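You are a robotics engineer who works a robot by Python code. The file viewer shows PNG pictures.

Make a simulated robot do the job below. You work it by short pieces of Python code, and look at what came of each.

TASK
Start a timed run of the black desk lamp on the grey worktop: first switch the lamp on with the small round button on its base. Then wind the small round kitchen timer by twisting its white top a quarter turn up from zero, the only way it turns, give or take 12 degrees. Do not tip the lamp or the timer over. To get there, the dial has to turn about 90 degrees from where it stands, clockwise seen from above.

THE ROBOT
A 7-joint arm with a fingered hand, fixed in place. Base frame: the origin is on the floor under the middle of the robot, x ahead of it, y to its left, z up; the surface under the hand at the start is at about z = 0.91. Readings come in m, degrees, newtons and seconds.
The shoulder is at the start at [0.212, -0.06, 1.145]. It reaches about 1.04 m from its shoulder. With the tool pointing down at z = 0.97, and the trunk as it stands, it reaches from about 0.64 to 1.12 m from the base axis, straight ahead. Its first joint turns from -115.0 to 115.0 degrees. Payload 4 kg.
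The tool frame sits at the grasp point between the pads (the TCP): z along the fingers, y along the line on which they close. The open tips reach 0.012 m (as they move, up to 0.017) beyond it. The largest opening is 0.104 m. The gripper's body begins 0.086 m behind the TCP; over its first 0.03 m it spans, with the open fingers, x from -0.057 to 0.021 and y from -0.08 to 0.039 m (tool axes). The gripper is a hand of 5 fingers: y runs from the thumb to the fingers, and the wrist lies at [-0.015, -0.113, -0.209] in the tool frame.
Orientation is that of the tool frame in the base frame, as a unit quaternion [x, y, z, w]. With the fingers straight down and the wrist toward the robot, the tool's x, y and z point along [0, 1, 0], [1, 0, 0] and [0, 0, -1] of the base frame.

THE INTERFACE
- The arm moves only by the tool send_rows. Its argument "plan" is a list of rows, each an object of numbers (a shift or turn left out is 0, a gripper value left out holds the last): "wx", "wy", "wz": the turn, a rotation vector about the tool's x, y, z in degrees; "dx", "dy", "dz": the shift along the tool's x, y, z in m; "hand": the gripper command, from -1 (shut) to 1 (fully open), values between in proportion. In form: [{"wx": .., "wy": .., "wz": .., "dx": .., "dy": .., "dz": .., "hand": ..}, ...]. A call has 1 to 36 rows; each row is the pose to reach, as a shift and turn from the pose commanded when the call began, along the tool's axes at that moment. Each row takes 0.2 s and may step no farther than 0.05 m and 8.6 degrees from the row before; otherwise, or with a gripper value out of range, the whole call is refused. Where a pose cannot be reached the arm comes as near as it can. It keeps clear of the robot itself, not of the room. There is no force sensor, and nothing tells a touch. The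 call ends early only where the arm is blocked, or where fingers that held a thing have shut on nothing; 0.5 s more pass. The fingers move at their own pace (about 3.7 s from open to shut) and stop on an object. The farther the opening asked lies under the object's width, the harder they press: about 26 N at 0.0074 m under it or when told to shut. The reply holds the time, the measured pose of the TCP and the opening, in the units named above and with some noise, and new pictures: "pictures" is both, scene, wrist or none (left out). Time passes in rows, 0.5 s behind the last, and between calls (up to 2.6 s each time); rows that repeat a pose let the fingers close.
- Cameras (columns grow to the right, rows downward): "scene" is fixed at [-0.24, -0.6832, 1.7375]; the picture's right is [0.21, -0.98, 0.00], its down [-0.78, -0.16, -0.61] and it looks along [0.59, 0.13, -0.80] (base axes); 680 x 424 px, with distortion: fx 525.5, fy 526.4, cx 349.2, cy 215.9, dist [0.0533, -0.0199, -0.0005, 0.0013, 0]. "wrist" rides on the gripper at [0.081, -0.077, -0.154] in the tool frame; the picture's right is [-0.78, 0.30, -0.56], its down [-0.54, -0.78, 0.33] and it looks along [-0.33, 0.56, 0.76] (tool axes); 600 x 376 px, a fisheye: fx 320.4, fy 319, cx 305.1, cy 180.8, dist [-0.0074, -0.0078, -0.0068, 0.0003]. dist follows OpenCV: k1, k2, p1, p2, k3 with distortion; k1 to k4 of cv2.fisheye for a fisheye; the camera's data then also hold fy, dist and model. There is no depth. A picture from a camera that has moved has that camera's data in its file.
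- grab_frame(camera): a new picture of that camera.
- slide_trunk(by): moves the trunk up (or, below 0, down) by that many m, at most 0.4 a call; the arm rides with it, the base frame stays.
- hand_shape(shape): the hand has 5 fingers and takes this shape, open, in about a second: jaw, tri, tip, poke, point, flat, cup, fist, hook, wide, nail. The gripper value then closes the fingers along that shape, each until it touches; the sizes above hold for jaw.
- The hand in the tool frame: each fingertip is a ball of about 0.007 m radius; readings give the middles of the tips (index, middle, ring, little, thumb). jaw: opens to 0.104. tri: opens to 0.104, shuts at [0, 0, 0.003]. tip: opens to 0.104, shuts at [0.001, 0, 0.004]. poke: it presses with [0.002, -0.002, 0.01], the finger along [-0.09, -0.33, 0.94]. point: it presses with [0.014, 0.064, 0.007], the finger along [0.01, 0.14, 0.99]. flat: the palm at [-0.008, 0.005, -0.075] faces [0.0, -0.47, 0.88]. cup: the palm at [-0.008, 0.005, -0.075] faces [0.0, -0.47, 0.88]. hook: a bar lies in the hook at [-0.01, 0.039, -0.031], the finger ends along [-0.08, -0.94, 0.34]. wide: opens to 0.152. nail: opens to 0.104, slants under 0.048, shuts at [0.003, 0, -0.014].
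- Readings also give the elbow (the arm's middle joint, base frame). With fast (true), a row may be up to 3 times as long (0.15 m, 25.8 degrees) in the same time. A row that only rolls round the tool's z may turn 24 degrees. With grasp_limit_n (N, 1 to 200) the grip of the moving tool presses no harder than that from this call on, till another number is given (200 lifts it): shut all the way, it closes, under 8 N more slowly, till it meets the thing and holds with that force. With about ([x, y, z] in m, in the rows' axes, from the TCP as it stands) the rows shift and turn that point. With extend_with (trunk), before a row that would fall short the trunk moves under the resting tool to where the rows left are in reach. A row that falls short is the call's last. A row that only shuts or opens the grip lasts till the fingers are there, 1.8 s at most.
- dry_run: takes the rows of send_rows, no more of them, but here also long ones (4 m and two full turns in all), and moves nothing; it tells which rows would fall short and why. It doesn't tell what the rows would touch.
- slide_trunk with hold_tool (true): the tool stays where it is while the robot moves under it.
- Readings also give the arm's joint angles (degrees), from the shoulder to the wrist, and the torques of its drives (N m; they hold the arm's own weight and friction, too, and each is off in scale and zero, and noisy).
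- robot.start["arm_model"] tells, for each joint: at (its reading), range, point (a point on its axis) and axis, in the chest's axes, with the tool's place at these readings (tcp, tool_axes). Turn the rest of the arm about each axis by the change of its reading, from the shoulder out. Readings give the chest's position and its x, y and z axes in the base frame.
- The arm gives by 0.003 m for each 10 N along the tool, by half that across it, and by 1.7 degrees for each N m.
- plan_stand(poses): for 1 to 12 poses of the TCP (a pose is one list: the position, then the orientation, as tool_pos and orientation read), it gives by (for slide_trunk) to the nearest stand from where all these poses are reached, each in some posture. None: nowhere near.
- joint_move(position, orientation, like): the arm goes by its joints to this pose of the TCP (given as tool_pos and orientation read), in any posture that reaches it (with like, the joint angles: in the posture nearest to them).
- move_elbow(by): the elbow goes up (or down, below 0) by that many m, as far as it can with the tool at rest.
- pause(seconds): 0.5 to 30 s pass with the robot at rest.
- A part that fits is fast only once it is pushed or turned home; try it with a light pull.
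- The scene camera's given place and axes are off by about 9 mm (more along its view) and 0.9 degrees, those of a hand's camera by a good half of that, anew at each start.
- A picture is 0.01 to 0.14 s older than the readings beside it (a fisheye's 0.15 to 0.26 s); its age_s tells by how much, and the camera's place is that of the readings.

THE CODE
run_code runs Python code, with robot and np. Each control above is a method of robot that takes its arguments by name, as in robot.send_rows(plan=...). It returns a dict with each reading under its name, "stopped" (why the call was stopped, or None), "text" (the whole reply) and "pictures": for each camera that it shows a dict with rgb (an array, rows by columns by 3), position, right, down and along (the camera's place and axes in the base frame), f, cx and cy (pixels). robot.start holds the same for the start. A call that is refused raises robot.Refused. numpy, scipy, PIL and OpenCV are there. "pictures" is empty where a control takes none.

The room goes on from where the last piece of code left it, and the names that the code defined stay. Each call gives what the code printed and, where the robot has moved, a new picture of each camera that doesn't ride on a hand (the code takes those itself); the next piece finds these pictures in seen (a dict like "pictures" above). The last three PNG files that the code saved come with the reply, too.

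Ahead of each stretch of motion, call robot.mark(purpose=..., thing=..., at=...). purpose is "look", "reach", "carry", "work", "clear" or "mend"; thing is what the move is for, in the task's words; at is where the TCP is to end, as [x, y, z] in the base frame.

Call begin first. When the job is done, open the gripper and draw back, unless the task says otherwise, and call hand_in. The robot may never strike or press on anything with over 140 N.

Request:
begin()

```text
The code runs in /workdir/runs/start0.
time_s: 0.0
tool_pos: [0.484, -0.3625, 1.1062]
orientation: [0.707, 0.707, 0.0, 0.0]
grip_width: 0.1037
shape: jaw
fingertips: [[0.0066, 0.0585, 0.0029], [-0.0107, 0.0589, 0.0037], [-0.0279, 0.0589, -0.0007], [-0.0436, 0.0569, -0.0192], [0.0002, -0.0591, 0.002]]
joint angles: [40.8, 4.5, -23.7, 133.2, -120.9, -41.4, 70.2]
joint torques: [-0.09, -11.55, 1.52, -7.21, 0.69, -0.53, -0.03]
elbow: [0.2535, -0.1153, 1.565]
trunk travel left (down, up): [-0.68, 0.23]
chest position: [0.2118, -0.0, 1.144]
chest axes: [[1.0, 0.0004, -0.0006], [-0.0004, 1.0, 0.0006], [0.0006, -0.0006, 1.0]]
at 0 s; pictures: scene
```

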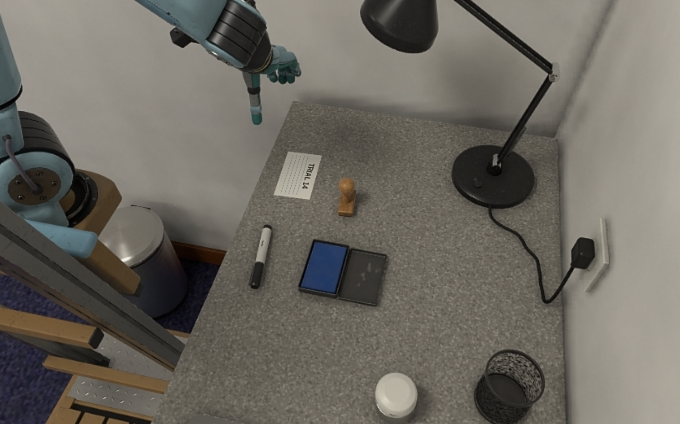

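```python
import cv2, json
from PIL import Image
print(robot.start.keys())
print(robot.start['text'])
print(robot.start['arm_model'])
s=robot.grab_frame(camera='scene'); w=robot.grab_frame(camera='wrist')
print(s['text']); print(w['text'])
S=s['pictures']['scene']; W=w['pictures']['wrist']
print({k:v for k,v in S.items() if k!='rgb'}); print({k:v for k,v in W.items() if k!='rgb'})
Image.fromarray(S['rgb']).resize((1700,1060),Image.LANCZOS).save('s.png')
Image.fromarray(W['rgb']).resize((1200,752),Image.LANCZOS).save('w.png')
```

```text
dict_keys(['stopped', 'text', 'time_s', 'tool_pos', 'orientation', 'grip_width', 'shape', 'fingertips', 'joint angles', 'joint torques', 'elbow', 'trunk travel left (down, up)', 'chest position', 'chest axes', 'pictures', 'arm_model'])
time_s: 0.0
tool_pos: [0.484, -0.3625, 1.1062]
orientation: [0.707, 0.707, 0.0, 0.0]
grip_width: 0.1037
shape: jaw
fingertips: [[0.0066, 0.0585, 0.0029], [-0.0107, 0.0589, 0.0037], [-0.0279, 0.0589, -0.0007], [-0.0436, 0.0569, -0.0192], [0.0002, -0.0591, 0.002]]
joint angles: [40.8, 4.5, -23.7, 133.2, -120.9, -41.4, 70.2]
joint torques: [-0.09, -11.55, 1.52, -7.21, 0.69, -0.53, -0.03]
elbow: [0.2535, -0.1153, 1.565]
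trunk travel left (down, up): [-0.68, 0.23]
chest position: [0.2118, -0.0, 1.144]
chest axes: [[1.0, 0.0004, -0.0006], [-0.0004, 1.0, 0.0006], [0.0006, -0.0006, 1.0]]
{'at': [40.78, 4.45, -23.72, 133.18, -120.9, -41.43, 70.16], 'range': [[-112.0, 112.0], [-18.0, 155.0], [-147.0, 147.0], [2.0, 147.0], [-164.0, 164.0], [-115.0, 115.0], [-172.0, 172.0]], 'point': [[-0.0006, -0.0593, -0.0995], [-0.0007, -0.0593, 0.0005], [0.0067, -0.0657, 0.1274], [0.0411, -0.1166, 0.4205], [0.0874, -0.2177, 0.3594], [0.1571, -0.3768, 0.1719], [0.1993, -0.3769, 0.116]], 'axis': [[0.0006, -0.0006, -1.0], [0.6531, 0.7573, -0.0001], [0.0582, -0.0501, 0.997], [0.9017, 0.4313, -0.0309], [0.2727, -0.6226, -0.7335], [-0.751, 0.3388, -0.5668], [0.6024, -0.0001, -0.7982]], 'slides': [False, False, False, False, False, False, False], 'tcp': [0.2707, -0.3619, -0.0373], 'tool_axes': [[-0.0004, 1.0, -0.0004], [1.0, 0.0004, 0.0007], [0.0007, -0.0004, -1.0]]}
taken
taken
{'position': array([-0.24  , -0.6832,  1.7375]), 'right': array([ 0.2069, -0.9784,  0.    ]), 'down': array([-0.7782, -0.1646, -0.606 ]), 'along': array([ 0.5929,  0.1254, -0.7955]), 'f': 525.5, 'cx': 349.2, 'cy': 215.9, 'fy': 526.4, 'dist': array([ 0.0533, -0.0199, -0.0005,  0.0013,  0.    ]), 'model': 'radial', 'age_s': 0.029}
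{'position': array([ 0.4065, -0.2815,  1.2594]), 'right': array([ 0.298 , -0.7758,  0.5562]), 'down': array([-0.776 , -0.5363, -0.3322]), 'along': array([ 0.5559, -0.3326, -0.7618]), 'f': 320.4, 'cx': 305.1, 'cy': 180.8, 'fy': 319.0, 'dist': array([-0.0074, -0.0078, -0.0068,  0.0003]), 'model': 'fisheye', 'age_s': 0.172}
at 0 s; pictures: s.png, w.png
```

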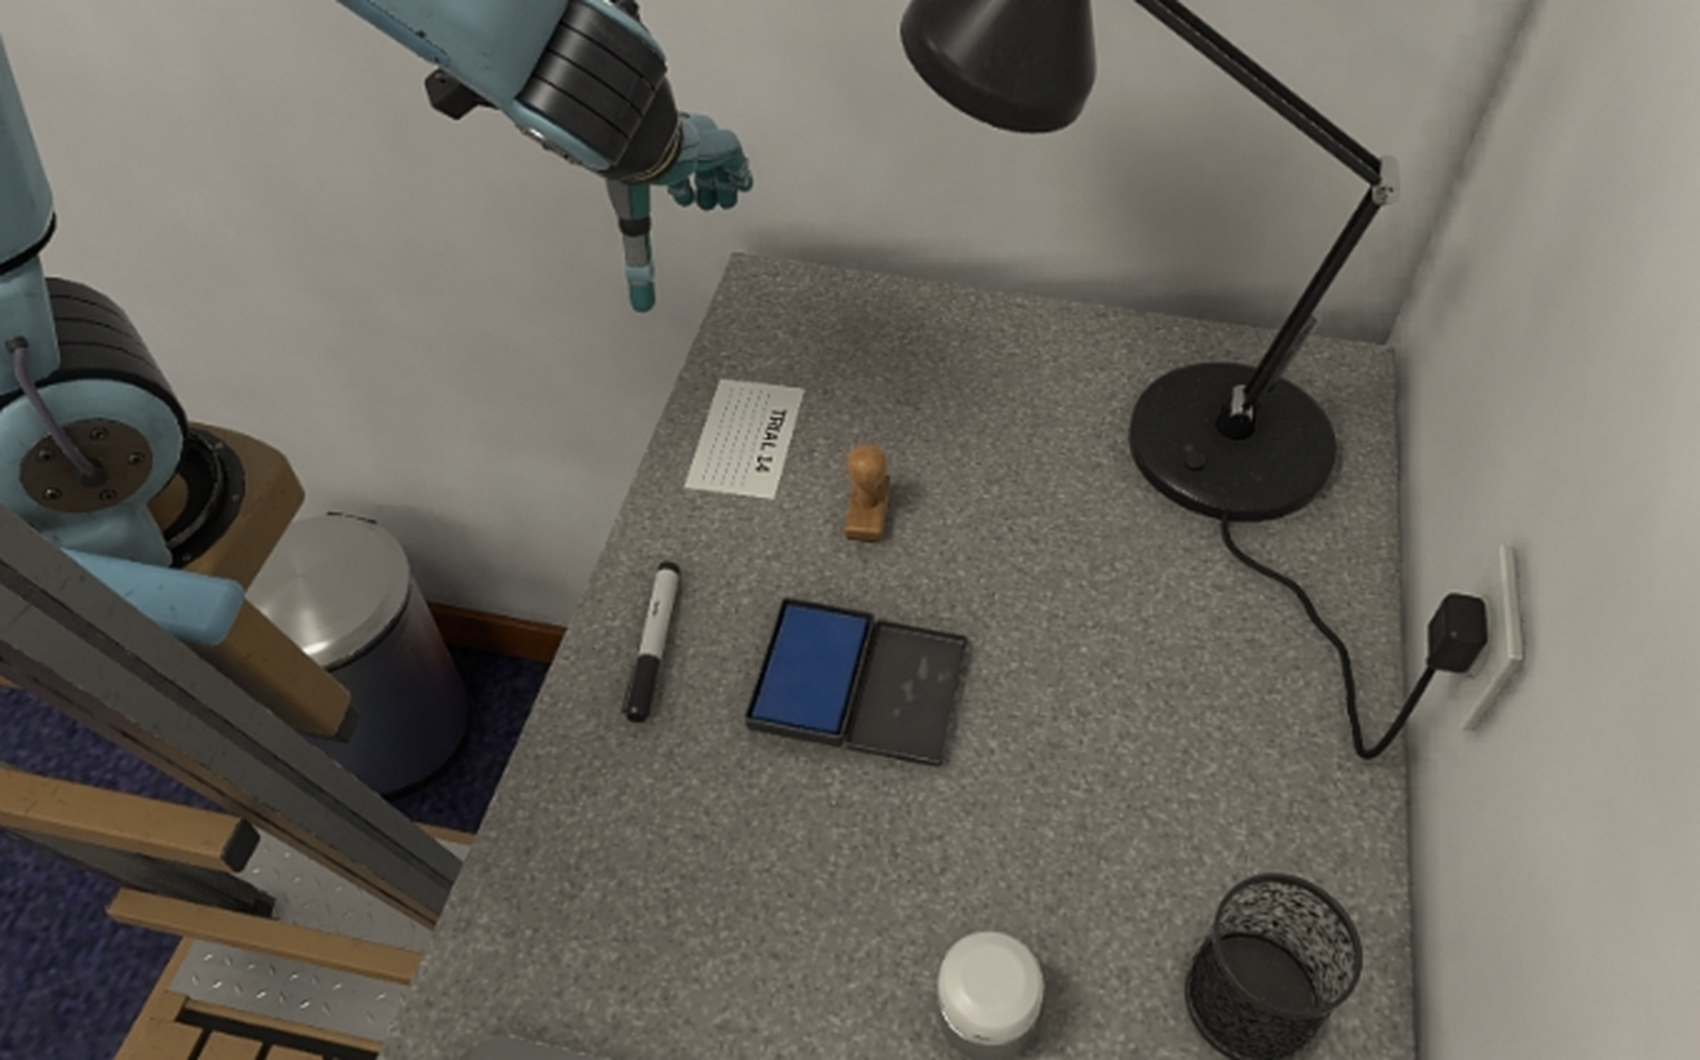

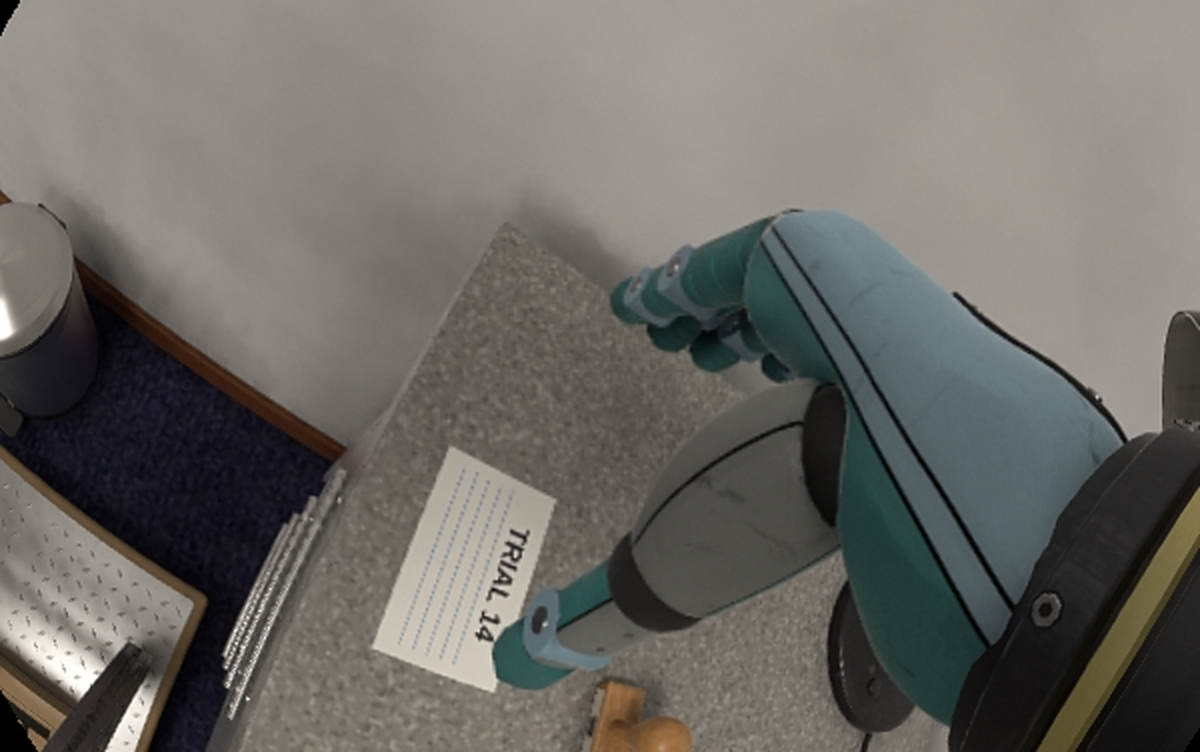

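```python
from scipy.spatial.transform import Rotation as Rot
def avg(cam,n=10):
    fs=[robot.grab_frame(camera=cam)['pictures'][cam] for _ in range(n)]
    P=dict(fs[-1]); P['rgb']=np.mean([f['rgb'].astype(float) for f in fs],0)
    for k in ['position','right','down','along']: P[k]=np.mean([f[k] for f in fs],0)
    return P
def K(P): return np.array([[P['f'],0,P['cx']],[0,P['fy'],P['cy']],[0,0,1.]])
def RM(P): return np.array([P['right'],P['down'],P['along']]).T
def ray(P,u,v):
    p=np.array([[[u,v]]],float)
    if P['model']=='fisheye': n=cv2.fisheye.undistortPoints(p,K(P),np.array(P['dist'],float))[0,0]
    else: n=cv2.undistortPoints(p,K(P),np.array(P['dist'],float))[0,0]
    d=RM(P)@np.array([n[0],n[1],1]); return d/np.linalg.norm(d)
def onz(P,u,v,z):
    d=ray(P,u,v); o=P['position']; return o+d*(z-o[2])/d[2]
def proj(P,X):
    X=np.atleast_2d(np.array(X,float)); c=(X-P['position'])@RM(P)
    if P['model']=='fisheye':
        r=np.hypot(c[:,0],c[:,1]); th=np.arctan2(r,c[:,2]); k=P['dist']
        td=th*(1+k[0]*th**2+k[1]*th**4+k[2]*th**6+k[3]*th**8)
        return np.c_[P['cx']+P['f']*td*c[:,0]/r,P['cy']+P['fy']*td*c[:,1]/r]
    return cv2.projectPoints(c,np.zeros(3),np.zeros(3),K(P),np.array(P['dist'],float))[0][:,0]
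def tri(obs):
    A=np.zeros((3,3));b=np.zeros(3)
    for P,u,v in obs:
        d=ray(P,u,v);M=np.eye(3)-np.outer(d,d);A+=M;b+=M@P['position']
    X=np.linalg.solve(A,b)
    return X,[np.round(proj(P,X)[0]-[u,v],1) for P,u,v in obs]
def crop(P,x0,y0,x1,y1,sc,name,gamma=1.0,pts=None,grid=10):
    im=np.clip(P['rgb'],0,255)[y0:y1,x0:x1]/255.
    im=(im**gamma*255).astype(np.float32)
    im=np.clip(cv2.resize(im,None,fx=sc,fy=sc,interpolation=cv2.INTER_CUBIC),0,255).astype(np.uint8).copy()
    for x in range((x0//grid+1)*grid,x1,grid):
        X=int((x-x0+.5)*sc); cv2.line(im,(X,0),(X,8),(255,255,0),1); cv2.putText(im,str(x),(X-12,20),0,0.4,(255,255,0),1)
    for y in range((y0//grid+1)*grid,y1,grid):
        Y=int((y-y0+.5)*sc); cv2.line(im,(0,Y),(8,Y),(255,255,0),1); cv2.putText(im,str(y),(10,Y+4),0,0.4,(255,255,0),1)
    if pts is not None:
        for u,v in pts: cv2.circle(im,(int((u-x0+.5)*sc),int((v-y0+.5)*sc)),2,(255,0,0),-1)
    Image.fromarray(im).save(name)
S0=avg('scene',16);W0=avg('wrist',16)
crop(S0,440,130,550,220,10,'a.png',0.55)
crop(S0,360,360,440,424,13,'b.png',1.3)
crop(W0,390,280,490,376,9,'c.png',0.55)
```

```text
at 0 s; pictures: a.png, b.png, c.png
```

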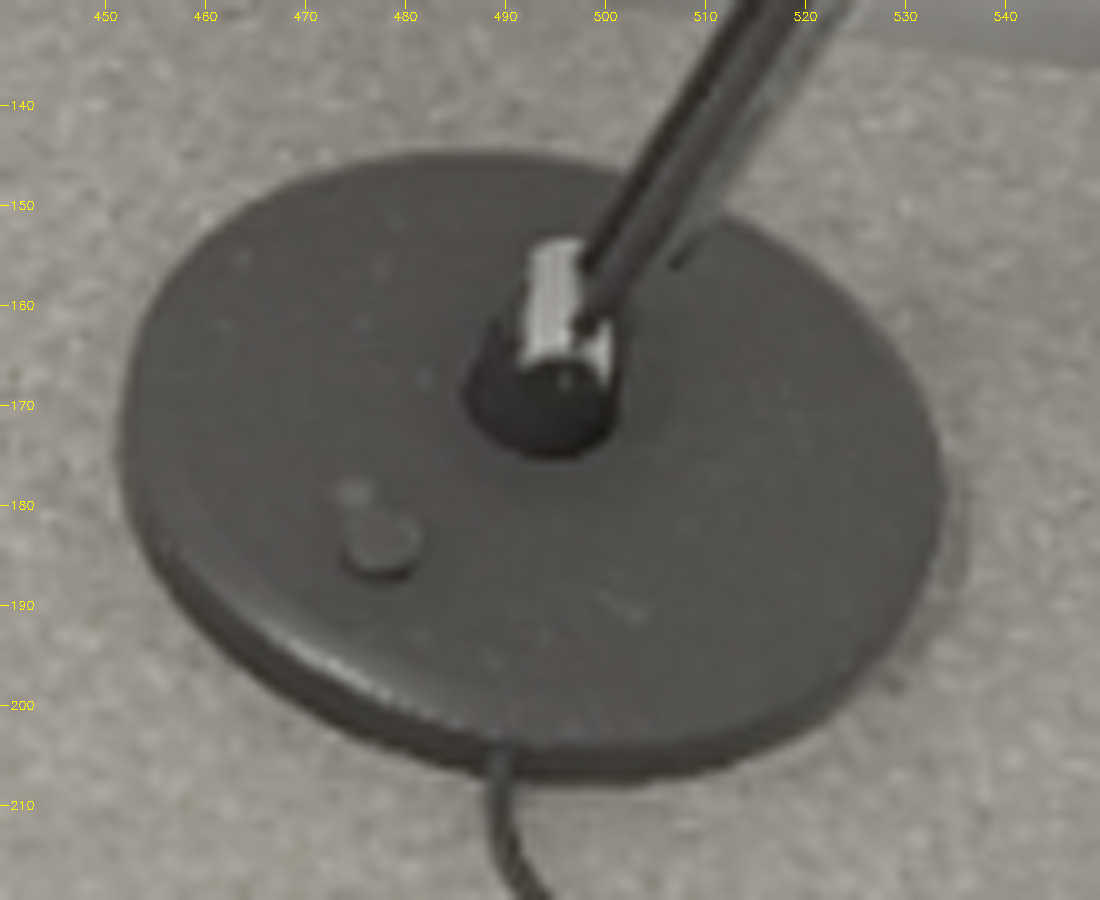

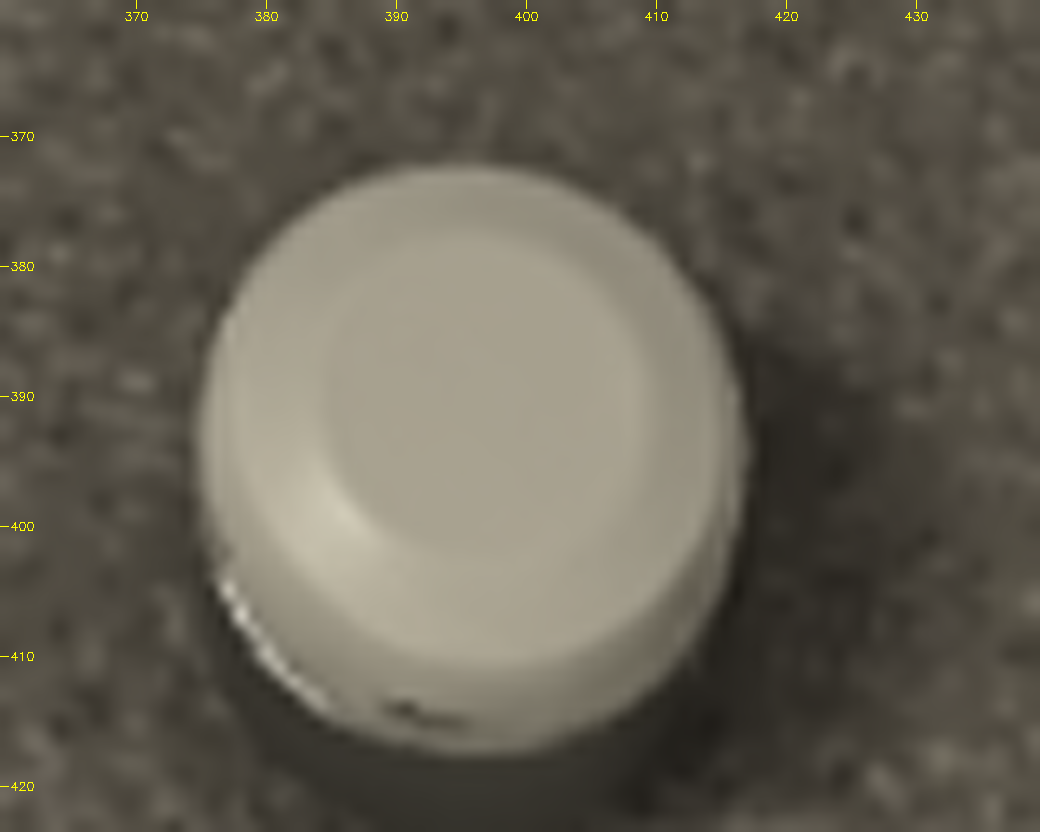

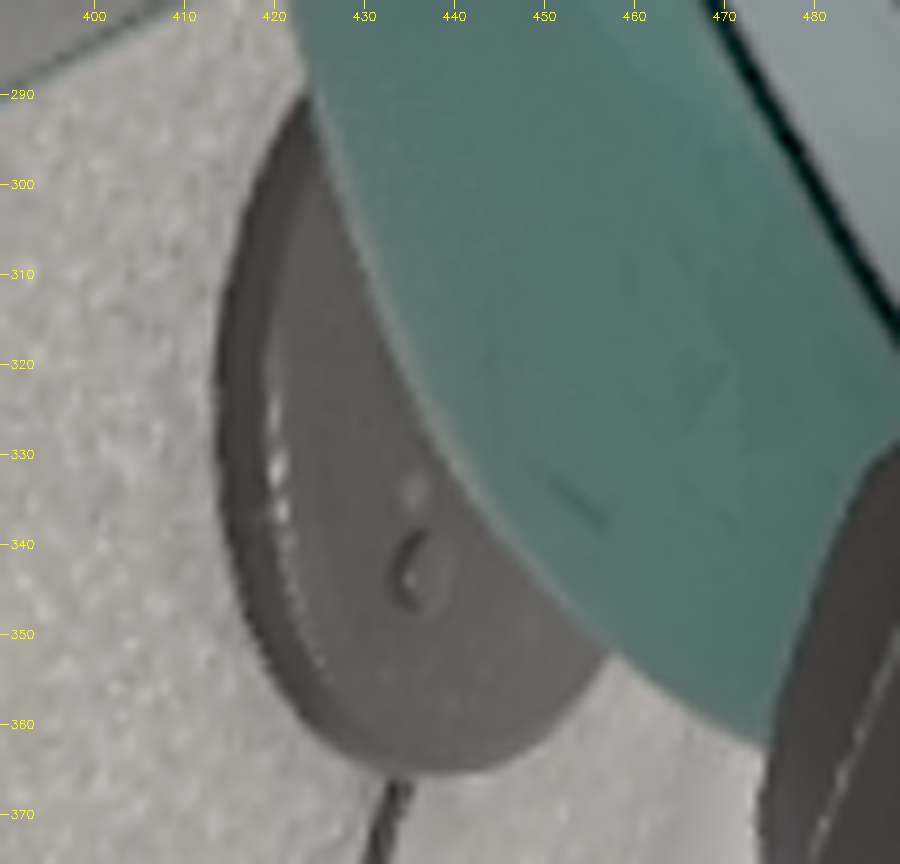

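```python
print('button',tri([(S0,477.8,183.3),(W0,437.2,343.5)]))
print(onz(S0,477.8,183.3,0.935),onz(W0,437.2,343.5,0.935))
for z in [0.95,0.97,0.99]: print(onz(S0,396.7,390,z),onz(S0,375,395,z),onz(S0,417,395,z))
crop(S0,260,90,380,230,7,'a.png',1)
crop(W0,170,100,360,376,4,'b.png',1,grid=20)
```

```text
button (array([ 0.52000669, -0.7971605 ,  0.91066763]), [array([ 1.1, -2. ]), array([-2.1,  1.5])])
[ 0.49174325 -0.79207387  0.935     ] [ 0.51606997 -0.76679773  0.935     ]
[ 0.04144291 -0.69627075  0.95      ] [ 0.02734134 -0.66581033  0.95      ] [ 0.04048601 -0.72687693  0.95      ]
[ 0.03429515 -0.69593879  0.97      ] [ 0.02055172 -0.66625197  0.97      ] [ 0.03336256 -0.72576767  0.97      ]
[ 0.0271474  -0.69560684  0.99      ] [ 0.0137621  -0.66669361  0.99      ] [ 0.0262391  -0.72465842  0.99      ]
at 0 s; pictures: a.png, b.png
```

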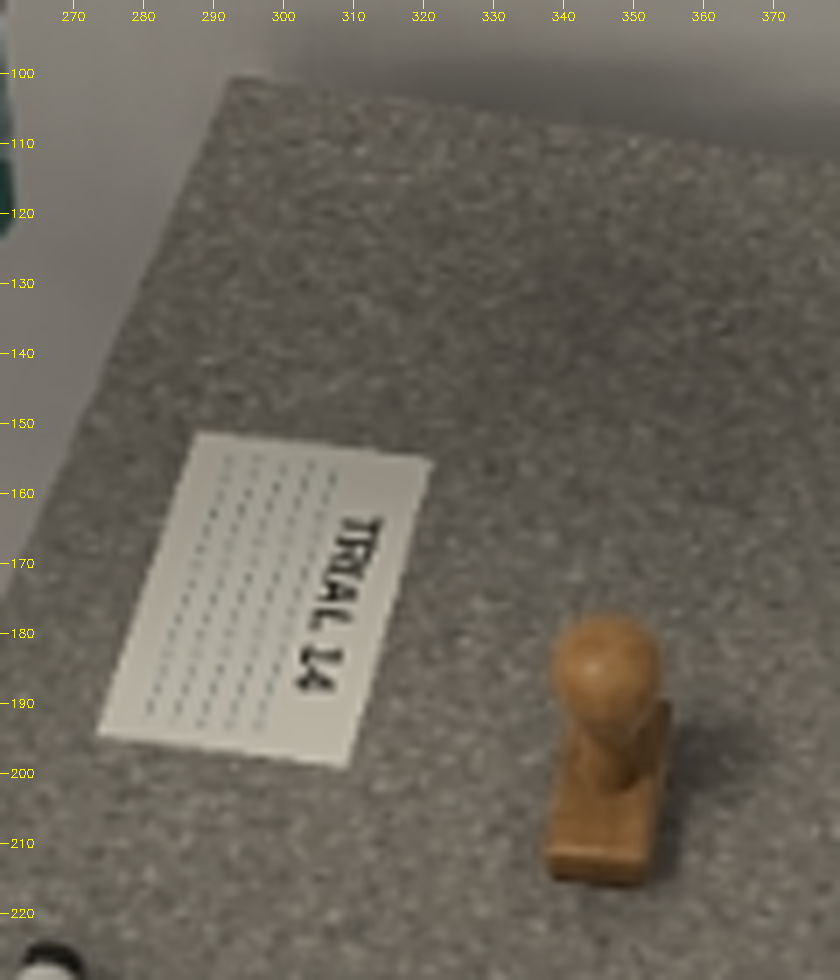

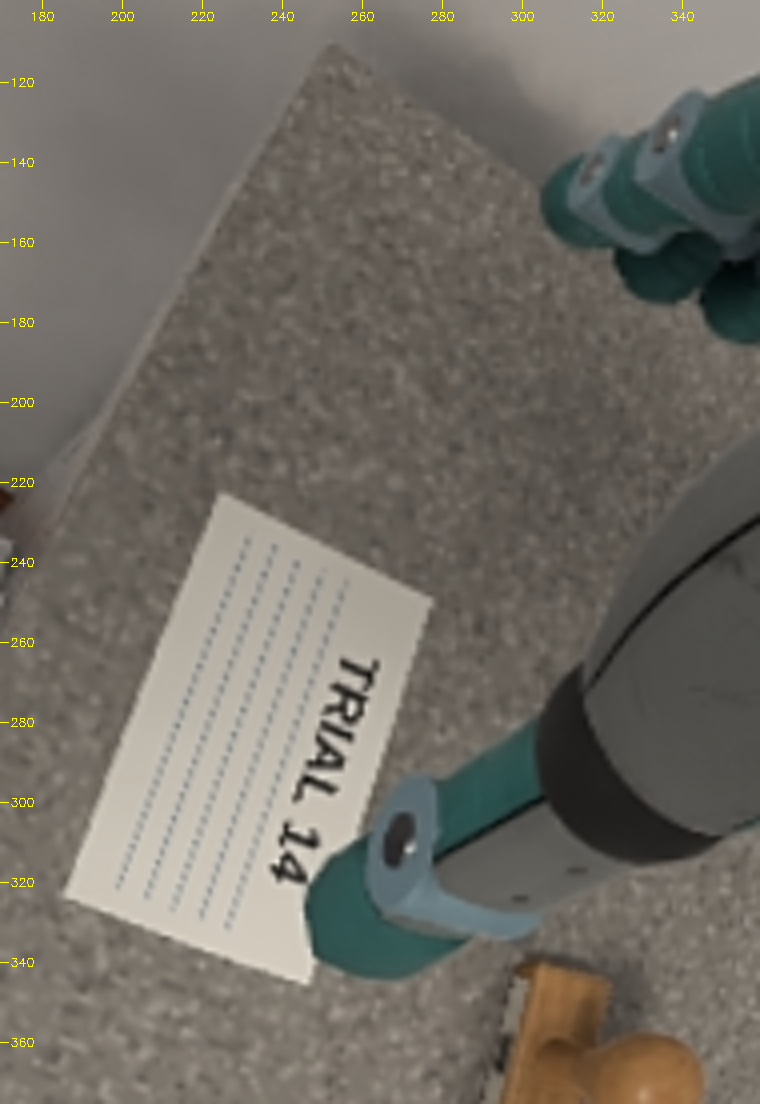

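```python
pairs={'corner':((292.3,100.2),(252.5,110)),'c1':((287.6,151.2),(224.6,222.3)),'c2':((321.6,155.1),(278.0,249.6)),'c3':((309.2,199.3),(246.8,345.8)),'c4':((273.2,194.6),(185.2,323.5)),'btn':((477.8,183.3),(437.2,343.5)),'spot':((475,178.9),(435.6,334.2))}
for k,(a,b) in pairs.items():
    X,e=tri([(S0,*a),(W0,*b)]); print(k,X.round(4),e,onz(S0,*a,.91).round(4),onz(W0,*b,.91).round(4))
r=robot.start
R0=Rot.from_quat(r['orientation']).as_matrix(); p0=np.array(r['tool_pos'])
tips=np.array(r['fingertips'])@R0.T+p0
crop(S0,230,30,320,130,10,'a.png',0.8,pts=proj(S0,tips))
crop(W0,220,110,420,360,4,'b.png',0.8,pts=proj(W0,tips),grid=20)
print(proj(S0,tips),proj(W0,tips))
for nm,uv in dict(wallfar=(557,138),wallnear=(566,420),front=(155,420),base=(493,173),pen=(502,398),stamp=(346,205)).items(): print(nm,onz(S0,*uv,.91).round(3))
```

```text
corner [ 0.7668 -0.3225  0.842 ] [array([ 0.7, -1.4]), array([-1.9,  1.3])] [ 0.6853 -0.3496  0.91  ] [ 0.7123 -0.3172  0.91  ]
c1 [ 0.5638 -0.3673  0.8635] [array([-0.4,  0.4]), array([ 0.8, -0.3])] [ 0.5222 -0.3846  0.91  ] [ 0.5445 -0.3565  0.91  ]
c2 [ 0.564  -0.4497  0.8705] [array([ 0.3, -0.3]), array([-0.7,  0.4])] [ 0.5262 -0.4599  0.91  ] [ 0.5489 -0.4333  0.91  ]
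c3 [ 0.424  -0.4556  0.8789] [array([-0.6,  0.4]), array([ 1.1, -0.3])] [ 0.4013 -0.4646  0.91  ] [ 0.4217 -0.4403  0.91  ]
c4 [ 0.4204 -0.3751  0.8769] [array([-1.8,  0.9]), array([ 3.3, -0.7])] [ 0.398  -0.3897  0.91  ] [ 0.4169 -0.3639  0.91  ]
btn [ 0.52   -0.7972  0.9107] [array([ 1.1, -2. ]), array([-2.1,  1.5])] [ 0.5145 -0.7955  0.91  ] [ 0.5245 -0.8042  0.91  ]
spot [ 0.5369 -0.7916  0.9058] [array([ 1.2, -2.5]), array([-2.5,  1.9])] [ 0.5255 -0.789   0.91  ] [ 0.5407 -0.7928  0.91  ]
[[266.4334117   69.92409158]
 [275.25309404  71.36314934]
 [283.70446207  70.65422252]
 [290.51745553  64.18496141]
 [250.09723472 110.88954808]] [[321.75654641 160.79900424]
 [339.74188918 174.40623108]
 [361.0989816  185.2496443 ]
 [393.95434112 190.82009292]
 [270.76512228 332.5930571 ]]
wallfar [ 0.682 -0.956  0.91 ]
wallnear [ 0.066 -0.953  0.91 ]
front [-0.064 -0.345  0.91 ]
base [ 0.55  -0.825  0.91 ]
pen [ 0.078 -0.858  0.91 ]
stamp [ 0.402 -0.541  0.91 ]
at 0 s; pictures: a.png, b.png
```

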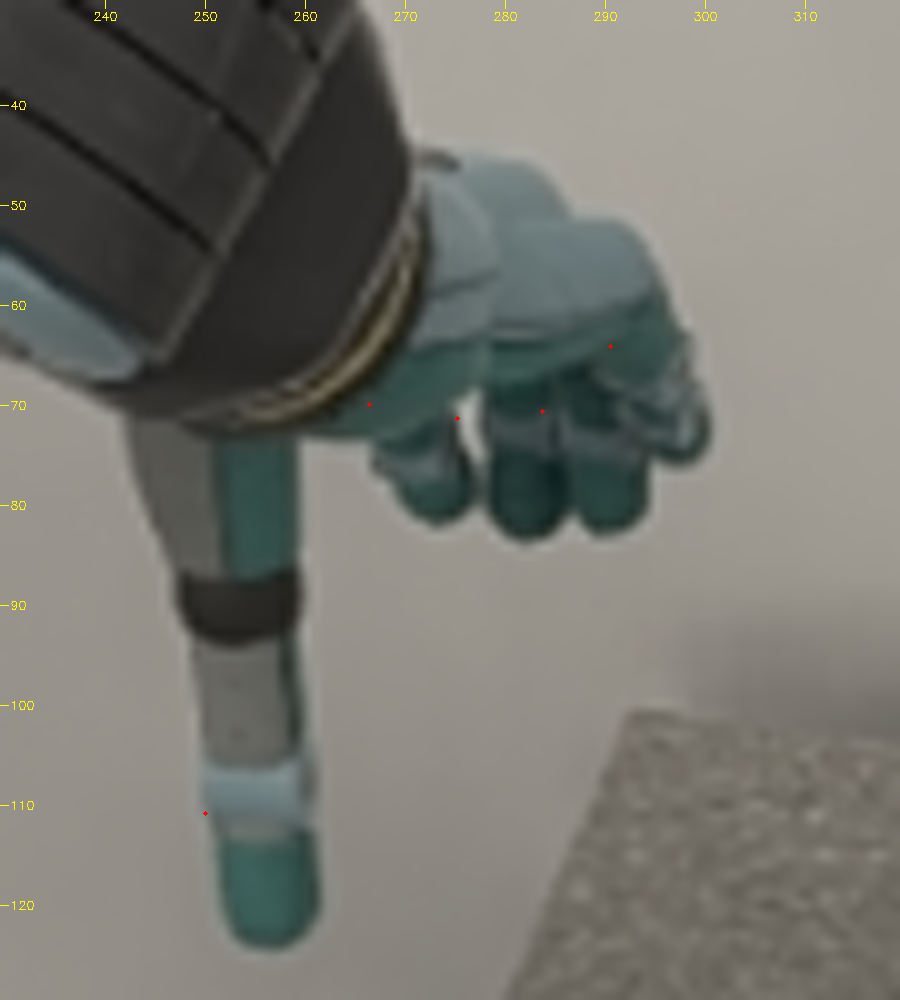

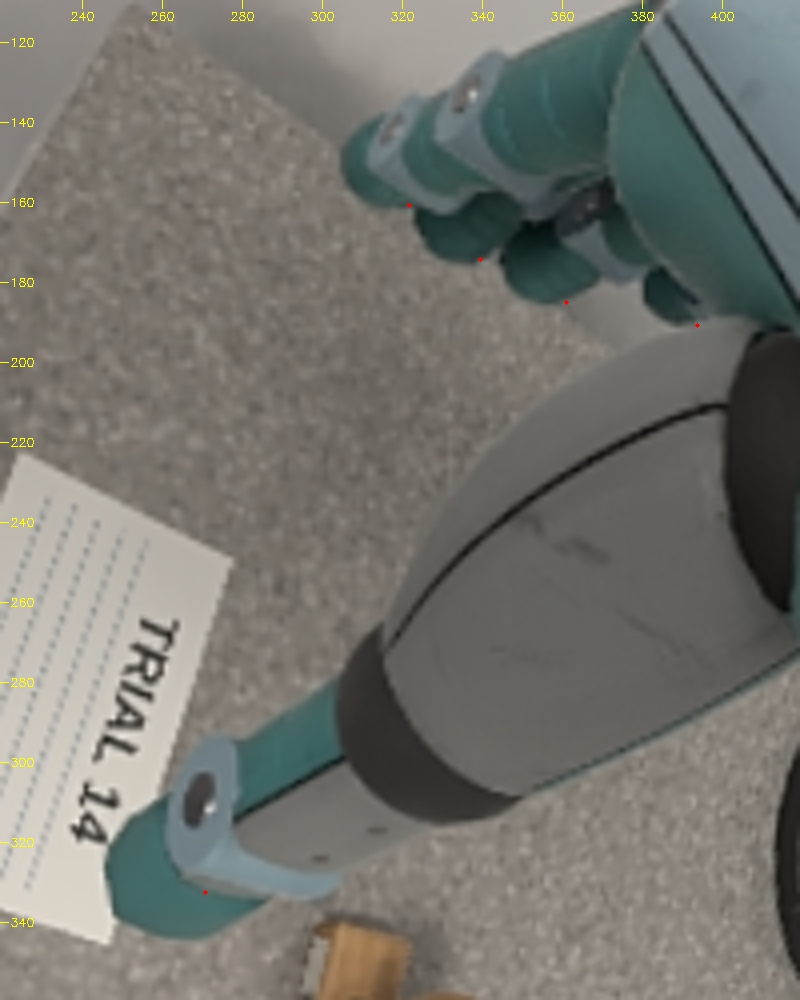

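```python
from scipy.optimize import least_squares
def pose(r): return np.array(r['tool_pos'],float),Rot.from_quat(r['orientation']).as_matrix()
def corr(P,x):
    Q=dict(P); R=RM(P); U,_,Vt=np.linalg.svd(R); R=U@Vt
    Q['position']=P['position']+R@x[:3]
    R2=R@Rot.from_rotvec(x[3:6]).as_matrix()
    Q['right'],Q['down'],Q['along']=R2.T
    return Q
# observations: (camera pic, name, u, v, sigma)
known={}; obs=[]; onplane=set(['corner','c1','c2','c3','c4']); init={}
for k,(a,b) in pairs.items():
    obs+= [(S0,k,*a,0.5),(W0,k,*b,0.7)]; init[k]=onz(S0,*a,.91)
for i,(a,b) in enumerate(zip([(273.3,78.2),(282.2,79.7),(290.6,79),(297,72.3),(256.5,119.5)],[(316,150),(334.5,164),(356,174),(390,180),(263,326)])):
    known['t0_%d'%i]=tips[i]; obs+=[(S0,'t0_%d'%i,*a,0.8),(W0,'t0_%d'%i,*b,2.0)]
def BA(verbose=True):
    names=list(init)
    def unpack(x): return x[:6],x[6:12],x[12],{n:x[13+3*i:16+3*i] for i,n in enumerate(names)}
    def f(x):
        xs,xw,z,pts=unpack(x); r=[xs[:3]/[.007,.007,.011],xs[3:]/np.radians(.7),xw[:3]/.004,xw[3:]/np.radians(.45),[(z-.91)/.005]]
        cache={}
        for P,n,u,v,sg in obs:
            if id(P) not in cache: cache[id(P)]=corr(P,xw if P['model']=='fisheye' else xs)
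            X=known[n] if n in known else pts[n]
            r.append((proj(cache[id(P)],X)[0]-[u,v])/sg)
        for n in onplane: r.append([(pts[n][2]-z)/.0005])
        return np.concatenate(r)
    x0=np.r_[np.zeros(12),.91,np.concatenate([init[n] for n in names])]
    s=least_squares(f,x0,x_scale=0.01)
    xs,xw,z,pts=unpack(s.x); sd=np.sqrt(np.diag(np.linalg.inv(s.jac.T@s.jac)))
    if verbose:
        print('cost',s.cost,'scene',xs[:3].round(4),np.degrees(xs[3:]).round(2),'wrist',xw[:3].round(4),np.degrees(xw[3:]).round(2),'z',round(z,4),sd[12].round(4))
        for i,n in enumerate(names): print(n,pts[n].round(4),sd[13+3*i:16+3*i].round(4))
        print([(o[1],o[0]['model'][0],tuple((s.fun[13+2*i:15+2*i]*o[4]).round(1).tolist())) for i,o in enumerate(obs)])
    return xs,xw,z,pts
xs,xw,zt,PT=BA()
Sc=corr(S0,xs)
for z in [0.95,0.97,0.99]: print(onz(Sc,396.7,390,z))
```

```text
cost 4.731179498733551 scene [-0.0012 -0.0057  0.0014] [ 0.53 -0.62 -0.07] wrist [0.0029 0.0057 0.0038] [-0.3   0.29  0.22] z 0.9099 0.0023
corner [ 0.7081 -0.327   0.9099] [0.0033 0.0016 0.0024]
c1 [ 0.5413 -0.3646  0.9099] [0.0019 0.0014 0.0024]
c2 [ 0.5453 -0.441   0.9099] [0.002  0.0015 0.0024]
c3 [ 0.4187 -0.4469  0.9099] [0.0017 0.0017 0.0024]
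c4 [ 0.4147 -0.371   0.9099] [0.0016 0.0015 0.0024]
btn [ 0.5118 -0.7776  0.9324] [0.0032 0.0035 0.0038]
spot [ 0.5276 -0.7719  0.9282] [0.0032 0.0035 0.0038]
[('corner', 'r', (-0.1, 0.1)), ('corner', 'f', (0.1, -0.0)), ('c1', 'r', (0.0, 0.0)), ('c1', 'f', (-0.0, -0.0)), ('c2', 'r', (-0.0, 0.1)), ('c2', 'f', (0.0, -0.1)), ('c3', 'r', (0.1, -0.2)), ('c3', 'f', (-0.1, 0.1)), ('c4', 'r', (0.0, 0.1)), ('c4', 'f', (0.0, -0.1)), ('btn', 'r', (-0.1, 0.2)), ('btn', 'f', (0.3, -0.2)), ('spot', 'r', (0.1, -0.1)), ('spot', 'f', (-0.2, 0.2)), ('t0_0', 'r', (-0.1, -0.0)), ('t0_0', 'f', (-0.0, 0.3)), ('t0_1', 'r', (-0.2, -0.1)), ('t0_1', 'f', (-0.0, 0.4)), ('t0_2', 'r', (-0.2, -0.1)), ('t0_2', 'f', (0.3, 1.4)), ('t0_3', 'r', (0.2, 0.2)), ('t0_3', 'f', (-0.2, 0.8)), ('t0_4', 'r', (0.3, -0.3)), ('t0_4', 'f', (0.1, -1.3))]
[ 0.05403084 -0.68429463  0.95      ]
[ 0.04671335 -0.68420783  0.97      ]
[ 0.03939585 -0.68412103  0.99      ]
at 0 s; pictures: none, as the robot has not moved
```

```python
Wc=corr(W0,xw)
print('base',onz(Sc,493.5,169.5,.928),onz(Sc,451.3,174,.925),onz(Sc,534,179,.925))
for nm,uv in dict(head=(399,22),headL=(361,15),headR=(438,25),headB=(410,53),elbow=(554,72),arm=(462,0)).items():
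    print(nm,[onz(Sc,*uv,z).round(3).tolist() for z in [1.1,1.15,1.2,1.25,1.3]])
for nm,uv in dict(wallfar=(557,138),wallnear=(566,420),front=(155,420),pen=(502,398),stamp=(346,205)).items(): print(nm,onz(Sc,*uv,.91).round(3))
print([ (Wc['position']+ray(Wc,583,180)*t).round(3) for t in [.2,.25,.3,.35]])
crop(S0,340,0,600,140,5,'a.png',0.55,grid=20)
crop(W0,500,120,600,240,8,'b.png',0.55,grid=20)
crop(S0,350,330,580,424,6,'c.png',0.6,grid=20)
```

```text
base [ 0.5614508  -0.80724566  0.928     ] [ 0.53384726 -0.72331144  0.925     ] [ 0.55432201 -0.88944018  0.925     ]
head [[0.782, -0.561, 1.1], [0.703, -0.571, 1.15], [0.623, -0.58, 1.2], [0.544, -0.589, 1.25], [0.464, -0.599, 1.3]]
headL [[0.792, -0.476, 1.1], [0.712, -0.492, 1.15], [0.632, -0.508, 1.2], [0.551, -0.524, 1.25], [0.471, -0.54, 1.3]]
headR [[0.787, -0.644, 1.1], [0.707, -0.647, 1.15], [0.627, -0.65, 1.2], [0.547, -0.652, 1.25], [0.468, -0.655, 1.3]]
headB [[0.679, -0.6, 1.1], [0.608, -0.607, 1.15], [0.536, -0.613, 1.2], [0.465, -0.619, 1.25], [0.393, -0.625, 1.3]]
elbow [[0.672, -0.879, 1.1], [0.601, -0.863, 1.15], [0.53, -0.848, 1.2], [0.459, -0.832, 1.25], [0.388, -0.817, 1.3]]
arm [[0.893, -0.684, 1.1], [0.805, -0.684, 1.15], [0.717, -0.684, 1.2], [0.628, -0.683, 1.25], [0.54, -0.683, 1.3]]
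wallfar [ 0.703 -0.941  0.91 ]
wallnear [ 0.08  -0.941  0.91 ]
front [-0.053 -0.331  0.91 ]
pen [ 0.092 -0.846  0.91 ]
stamp [ 0.419 -0.524  0.91 ]
[array([ 0.521, -0.451,  1.245]), array([ 0.55 , -0.491,  1.243]), array([ 0.579, -0.532,  1.24 ]), array([ 0.608, -0.573,  1.237])]
at 0 s; pictures: a.png, b.png, c.png
```

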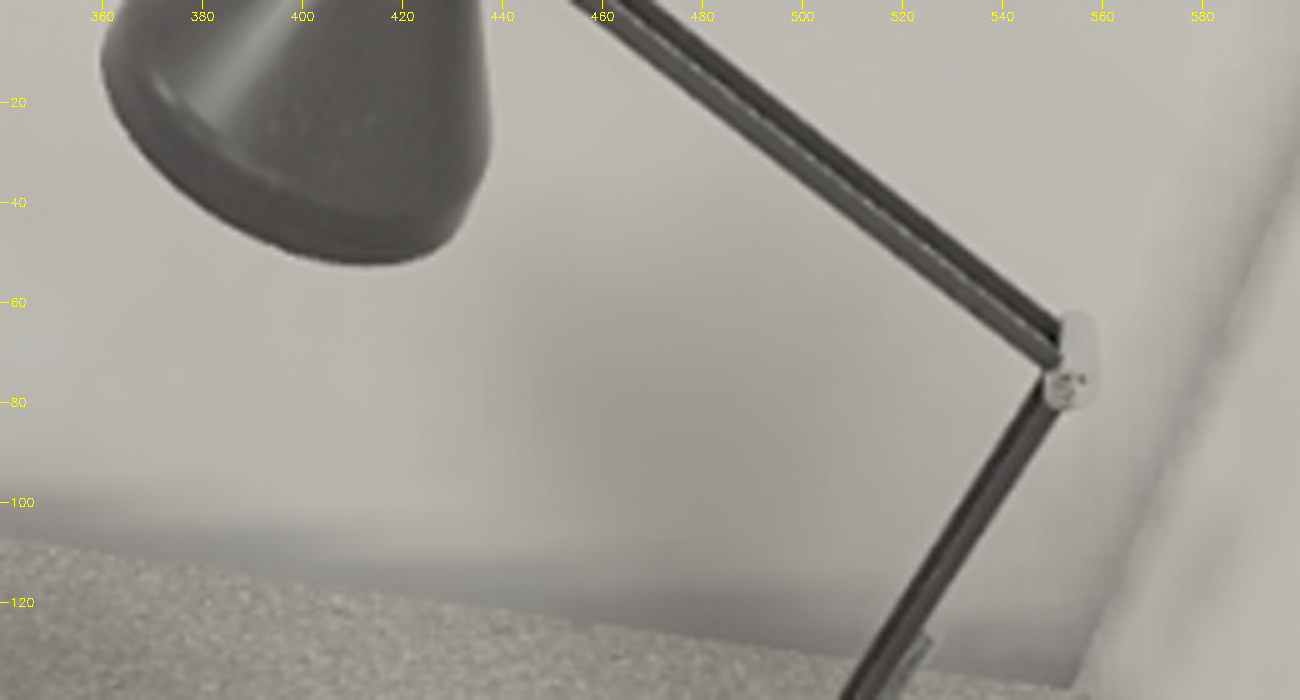

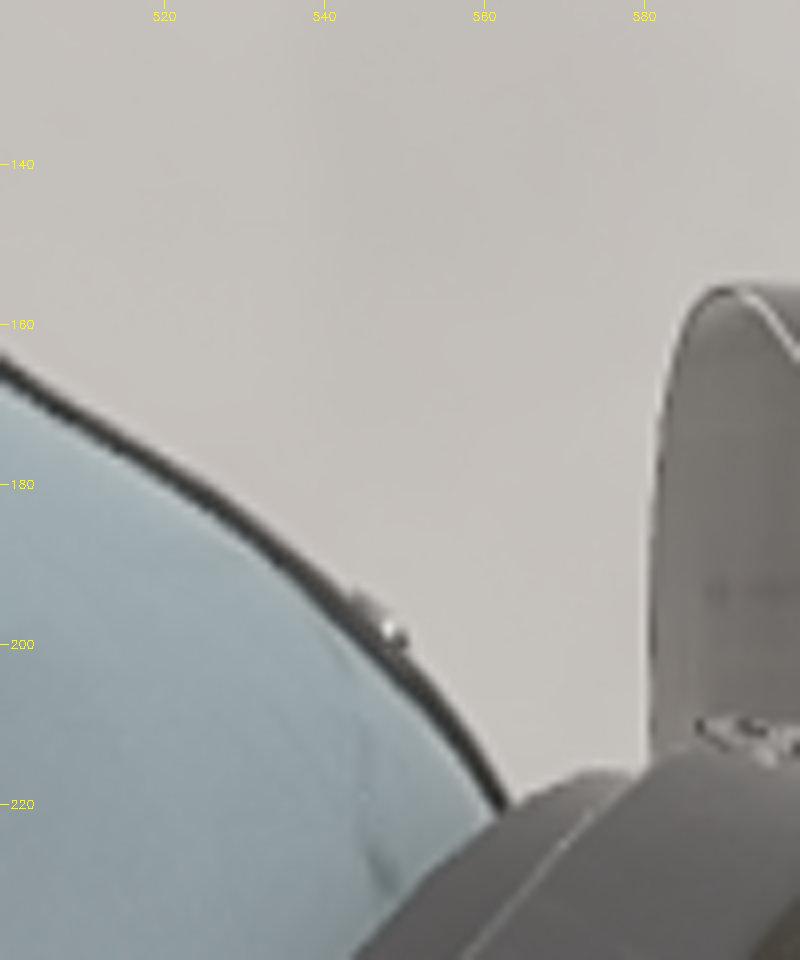

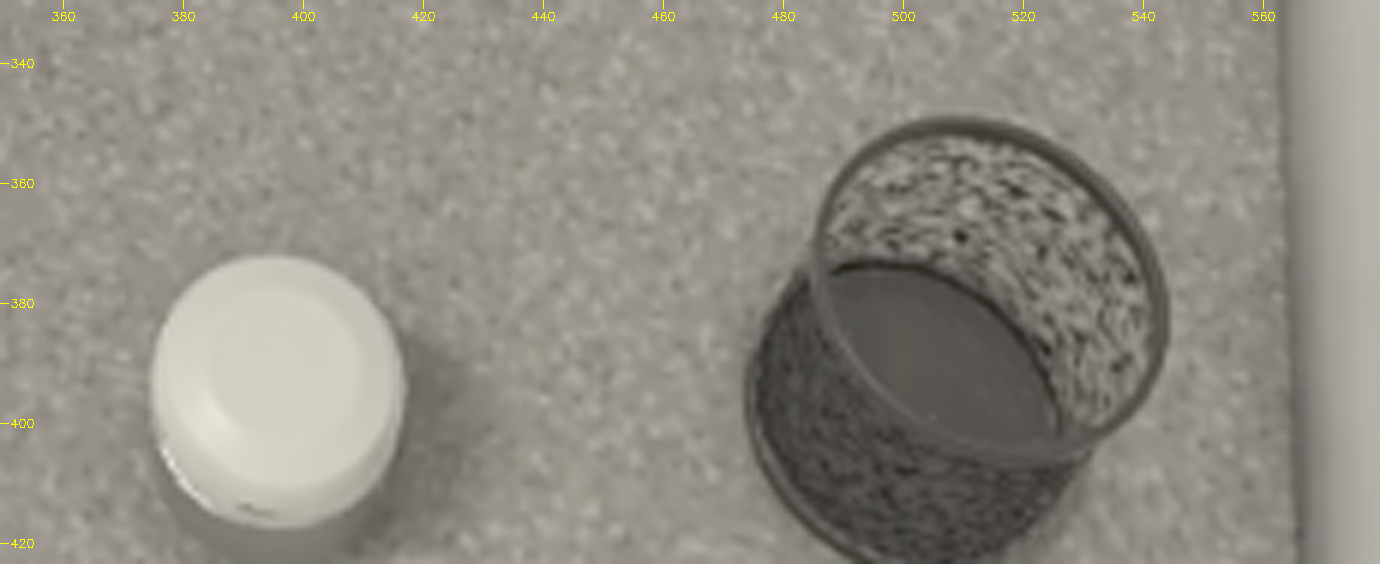

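```python
from scipy.spatial.transform import Slerp
def Rdown(phi,tilt=0):
    a=np.radians(phi); y=np.array([np.cos(a),np.sin(a),0]); z=np.array([0,0,-1.]); x=np.cross(y,z)
    return np.c_[x,y,z]@Rot.from_euler('x',tilt,degrees=True).as_matrix()
cmd=[p0.copy(),Rdown(0)]
def mkrows(poses,hand=None):
    rows=[]
    for i,(p,R) in enumerate(poses):
        d=cmd[1].T@(p-cmd[0]); w=Rot.from_matrix(cmd[1].T@R).as_rotvec(degrees=True)
        row=dict(dx=d[0],dy=d[1],dz=d[2],wx=w[0],wy=w[1],wz=w[2]); row={k:float(v) for k,v in row.items()}
        if hand is not None: row['hand']=float(hand[i] if np.ndim(hand) else hand)
        rows.append(row)
    return rows
def bez(ctrl,R1,n,Rs=None):
    from math import comb
    C=np.array(ctrl,float); m=len(C)-1
    tt=np.linspace(0,1,400); B=sum(comb(m,k)*((1-tt)**(m-k)*tt**k)[:,None]*C[k] for k in range(m+1))
    L=np.r_[0,np.cumsum(np.linalg.norm(np.diff(B,axis=0),axis=1))]+tt*1e-9
    sl=Slerp([0,1],Rot.from_matrix([cmd[1] if Rs is None else Rs,R1])); out=[]
    for i in range(1,n+1):
        s=.5-.5*np.cos(np.pi*i/n)
        out.append((np.array([np.interp(s*L[-1],L,B[:,j]) for j in range(3)]),sl(s).as_matrix()))
    return out
def go(poses,hand=None,**kw):
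    r=robot.send_rows(plan=mkrows(poses,hand),**kw)
    cmd[0],cmd[1]=poses[-1][0].copy(),poses[-1][1].copy()
    print(r['text']); p,R=pose(r)
    print('stopped',r['stopped'],'err',(p-cmd[0]).round(4),Rot.from_matrix(R@cmd[1].T).as_rotvec(degrees=True).round(2))
    return r
Rb=Rdown(-40,8); print(Rb@[0.01,0.14,0.99])
ptip=np.array([0.014,0.064,0.007])
hov=PT['btn']+[0,0,0.035]-Rb@ptip
path=bez([cmd[0],[0.42,-0.52,1.07],[0.42,-0.70,1.04],hov],Rb,16)
for p,R in path: print(p.round(3),'wrist',(p+R@[-.015,-.113,-.209]).round(3),'cam',(p+R@[.081,-.077,-.154]).round(3),'tip',(p+R@ptip).round(3))
print(robot.dry_run(plan=mkrows(path+[(hov-[0,0,.04],Rb)]))['text'])
T=np.array([0.047,-0.684,0.96])
print(robot.dry_run(plan=mkrows(path+[(hov+[-.05,0,.06],Rb),(T+[0,0,.08],Rdown(-50)),(T,Rdown(-50))]+[(T,Rdown(-50-10*i)) for i in range(1,12)]))['text'])
```

```text
[ 0.00708373  0.00711012 -0.99984962]
[ 0.483 -0.366  1.105] wrist [ 0.37  -0.38   1.315] cam [ 0.406 -0.285  1.26 ] tip [ 0.547 -0.353  1.098]
[ 0.478 -0.377  1.103] wrist [ 0.366 -0.389  1.312] cam [ 0.404 -0.294  1.257] tip [ 0.543 -0.365  1.096]
[ 0.472 -0.395  1.099] wrist [ 0.361 -0.404  1.309] cam [ 0.401 -0.31   1.254] tip [ 0.536 -0.385  1.091]
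[ 0.464 -0.419  1.094] wrist [ 0.354 -0.424  1.305] cam [ 0.399 -0.332  1.25 ] tip [ 0.529 -0.412  1.085]
[ 0.455 -0.449  1.087] wrist [ 0.348 -0.449  1.299] cam [ 0.396 -0.359  1.244] tip [ 0.521 -0.445  1.078]
[ 0.447 -0.483  1.08 ] wrist [ 0.342 -0.478  1.293] cam [ 0.396 -0.391  1.237] tip [ 0.513 -0.483  1.07 ]
[ 0.44  -0.521  1.071] wrist [ 0.338 -0.51   1.286] cam [ 0.397 -0.426  1.23 ] tip [ 0.505 -0.525  1.061]
[ 0.435 -0.56   1.062] wrist [ 0.337 -0.543  1.278] cam [ 0.4   -0.463  1.222] tip [ 0.5   -0.569  1.05 ]
[ 0.432 -0.6    1.052] wrist [ 0.338 -0.577  1.269] cam [ 0.406 -0.502  1.212] tip [ 0.496 -0.612  1.039]
[ 0.432 -0.637  1.04 ] wrist [ 0.342 -0.61   1.259] cam [ 0.414 -0.538  1.202] tip [ 0.494 -0.654  1.027]
[ 0.434 -0.672  1.029] wrist [ 0.348 -0.64   1.249] cam [ 0.424 -0.572  1.191] tip [ 0.495 -0.692  1.015]
[ 0.438 -0.7    1.016] wrist [ 0.356 -0.665  1.237] cam [ 0.434 -0.602  1.179] tip [ 0.497 -0.724  1.002]
[ 0.443 -0.723  1.004] wrist [ 0.365 -0.685  1.226] cam [ 0.446 -0.624  1.167] tip [ 0.502 -0.749  0.989]
[ 0.449 -0.738  0.994] wrist [ 0.374 -0.698  1.216] cam [ 0.456 -0.64   1.157] tip [ 0.507 -0.766  0.978]
[ 0.453 -0.746  0.986] wrist [ 0.38  -0.704  1.209] cam [ 0.463 -0.648  1.149] tip [ 0.51  -0.775  0.97 ]
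[ 0.455 -0.748  0.983] wrist [ 0.382 -0.706  1.206] cam [ 0.465 -0.651  1.146] tip [ 0.512 -0.778  0.967]
every row is in reach
fingertips at the last pose, as now bent (base frame): [[0.502, -0.78, 0.933], [0.491, -0.794, 0.932], [0.481, -0.807, 0.936], [0.472, -0.819, 0.955], [0.409, -0.711, 0.95]]
every row is in reach
fingertips at the last pose, as now bent (base frame): [[-0.006, -0.71, 0.958], [-0.013, -0.694, 0.957], [-0.019, -0.678, 0.961], [-0.022, -0.663, 0.98], [0.101, -0.664, 0.959]]
at 0 s; pictures: scene
```

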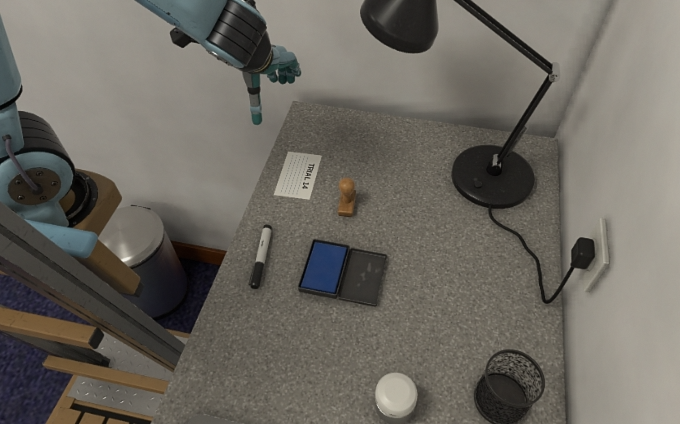

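```python
robot.mark(purpose='reach',thing='small round button on the base of the black desk lamp',at=hov.round(4).tolist())
r=robot.hand_shape(shape='point'); print(r['text'])
r1=go(path)
S1=avg('scene',12);W1=avg('wrist',12)
Image.fromarray(W1['rgb'].astype(np.uint8)).resize((1200,752),Image.LANCZOS).save('w.png')
p,R=pose(r1); tips1=np.array(r1['fingertips'])@R.T+p; print(tips1)
a=proj(corr(W1,xw),[PT['btn'],tips1[0]]);print(a); u,v=a.mean(0).astype(int)
crop(W1,u-50,v-50,u+50,v+50,9,'a.png',0.6,pts=a)
b=proj(corr(S1,xs),[PT['btn'],tips1[0]]);print(b)
crop(S1,430,120,540,220,9,'b.png',0.6,pts=b)
```

```text
time_s: 1.6
tool_pos: [0.483, -0.3621, 1.1061]
orientation: [0.707, 0.707, 0.0, -0.001]
grip_width: 0.0
shape: point
fingertips: [[0.0138, 0.0641, -0.0006], [-0.0092, -0.0072, -0.0541], [-0.0249, -0.0106, -0.059], [-0.0376, -0.0109, -0.0613], [0.0178, 0.0329, -0.0273]]
joint angles: [40.8, 4.4, -23.8, 133.2, -121.0, -41.5, 70.2]
joint torques: [0.04, -11.7, 1.53, -7.28, 0.72, -0.5, -0.07]
elbow: [0.2523, -0.1184, 1.5669]
trunk travel left (down, up): [-0.68, 0.23]
chest position: [0.2118, -0.0001, 1.144]
chest axes: [[1.0, 0.0, -0.0006], [0.0, 1.0, 0.0006], [0.0006, -0.0006, 1.0]]
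time_s: 6.1
tool_pos: [0.4549, -0.7476, 0.9841]
orientation: [0.903, 0.423, -0.03, -0.063]
grip_width: 0.0
shape: point
fingertips: [[0.0141, 0.0632, -0.0005], [-0.0092, -0.0073, -0.0588], [-0.0247, -0.0099, -0.0631], [-0.0372, -0.0096, -0.066], [0.0172, 0.0312, -0.0266]]
joint angles: [55.5, 52.6, -34.4, 78.8, -114.3, -46.5, 102.6]
joint torques: [-0.42, -30.97, -3.25, -7.2, 0.62, -0.04, -0.06]
elbow: [0.3938, -0.3665, 1.3745]
joints allow a turn about the tool's z of: [60.0, -70.0]
trunk travel left (down, up): [-0.68, 0.23]
chest position: [0.2118, -0.0003, 1.1445]
chest axes: [[1.0, 0.0, -0.0007], [0.0, 1.0, 0.0013], [0.0007, -0.0013, 1.0]]
stopped None err [-0.0001  0.0006  0.0009] [-0.04  0.04  0.2 ]
[[ 0.51205869 -0.77687416  0.97578092]
 [ 0.44978264 -0.75524297  1.04335173]
 [ 0.43834631 -0.76588428  1.0479856 ]
 [ 0.43088577 -0.7759351   1.0508266 ]
 [ 0.49250591 -0.75651613  1.00608041]]
[[280.81094817 156.64025094]
 [309.11308095 138.26270159]]
[[477.71630371 183.47579327]
 [481.49381224 168.67449283]]
at 6 s; pictures: scene, w.png, a.png, b.png
```

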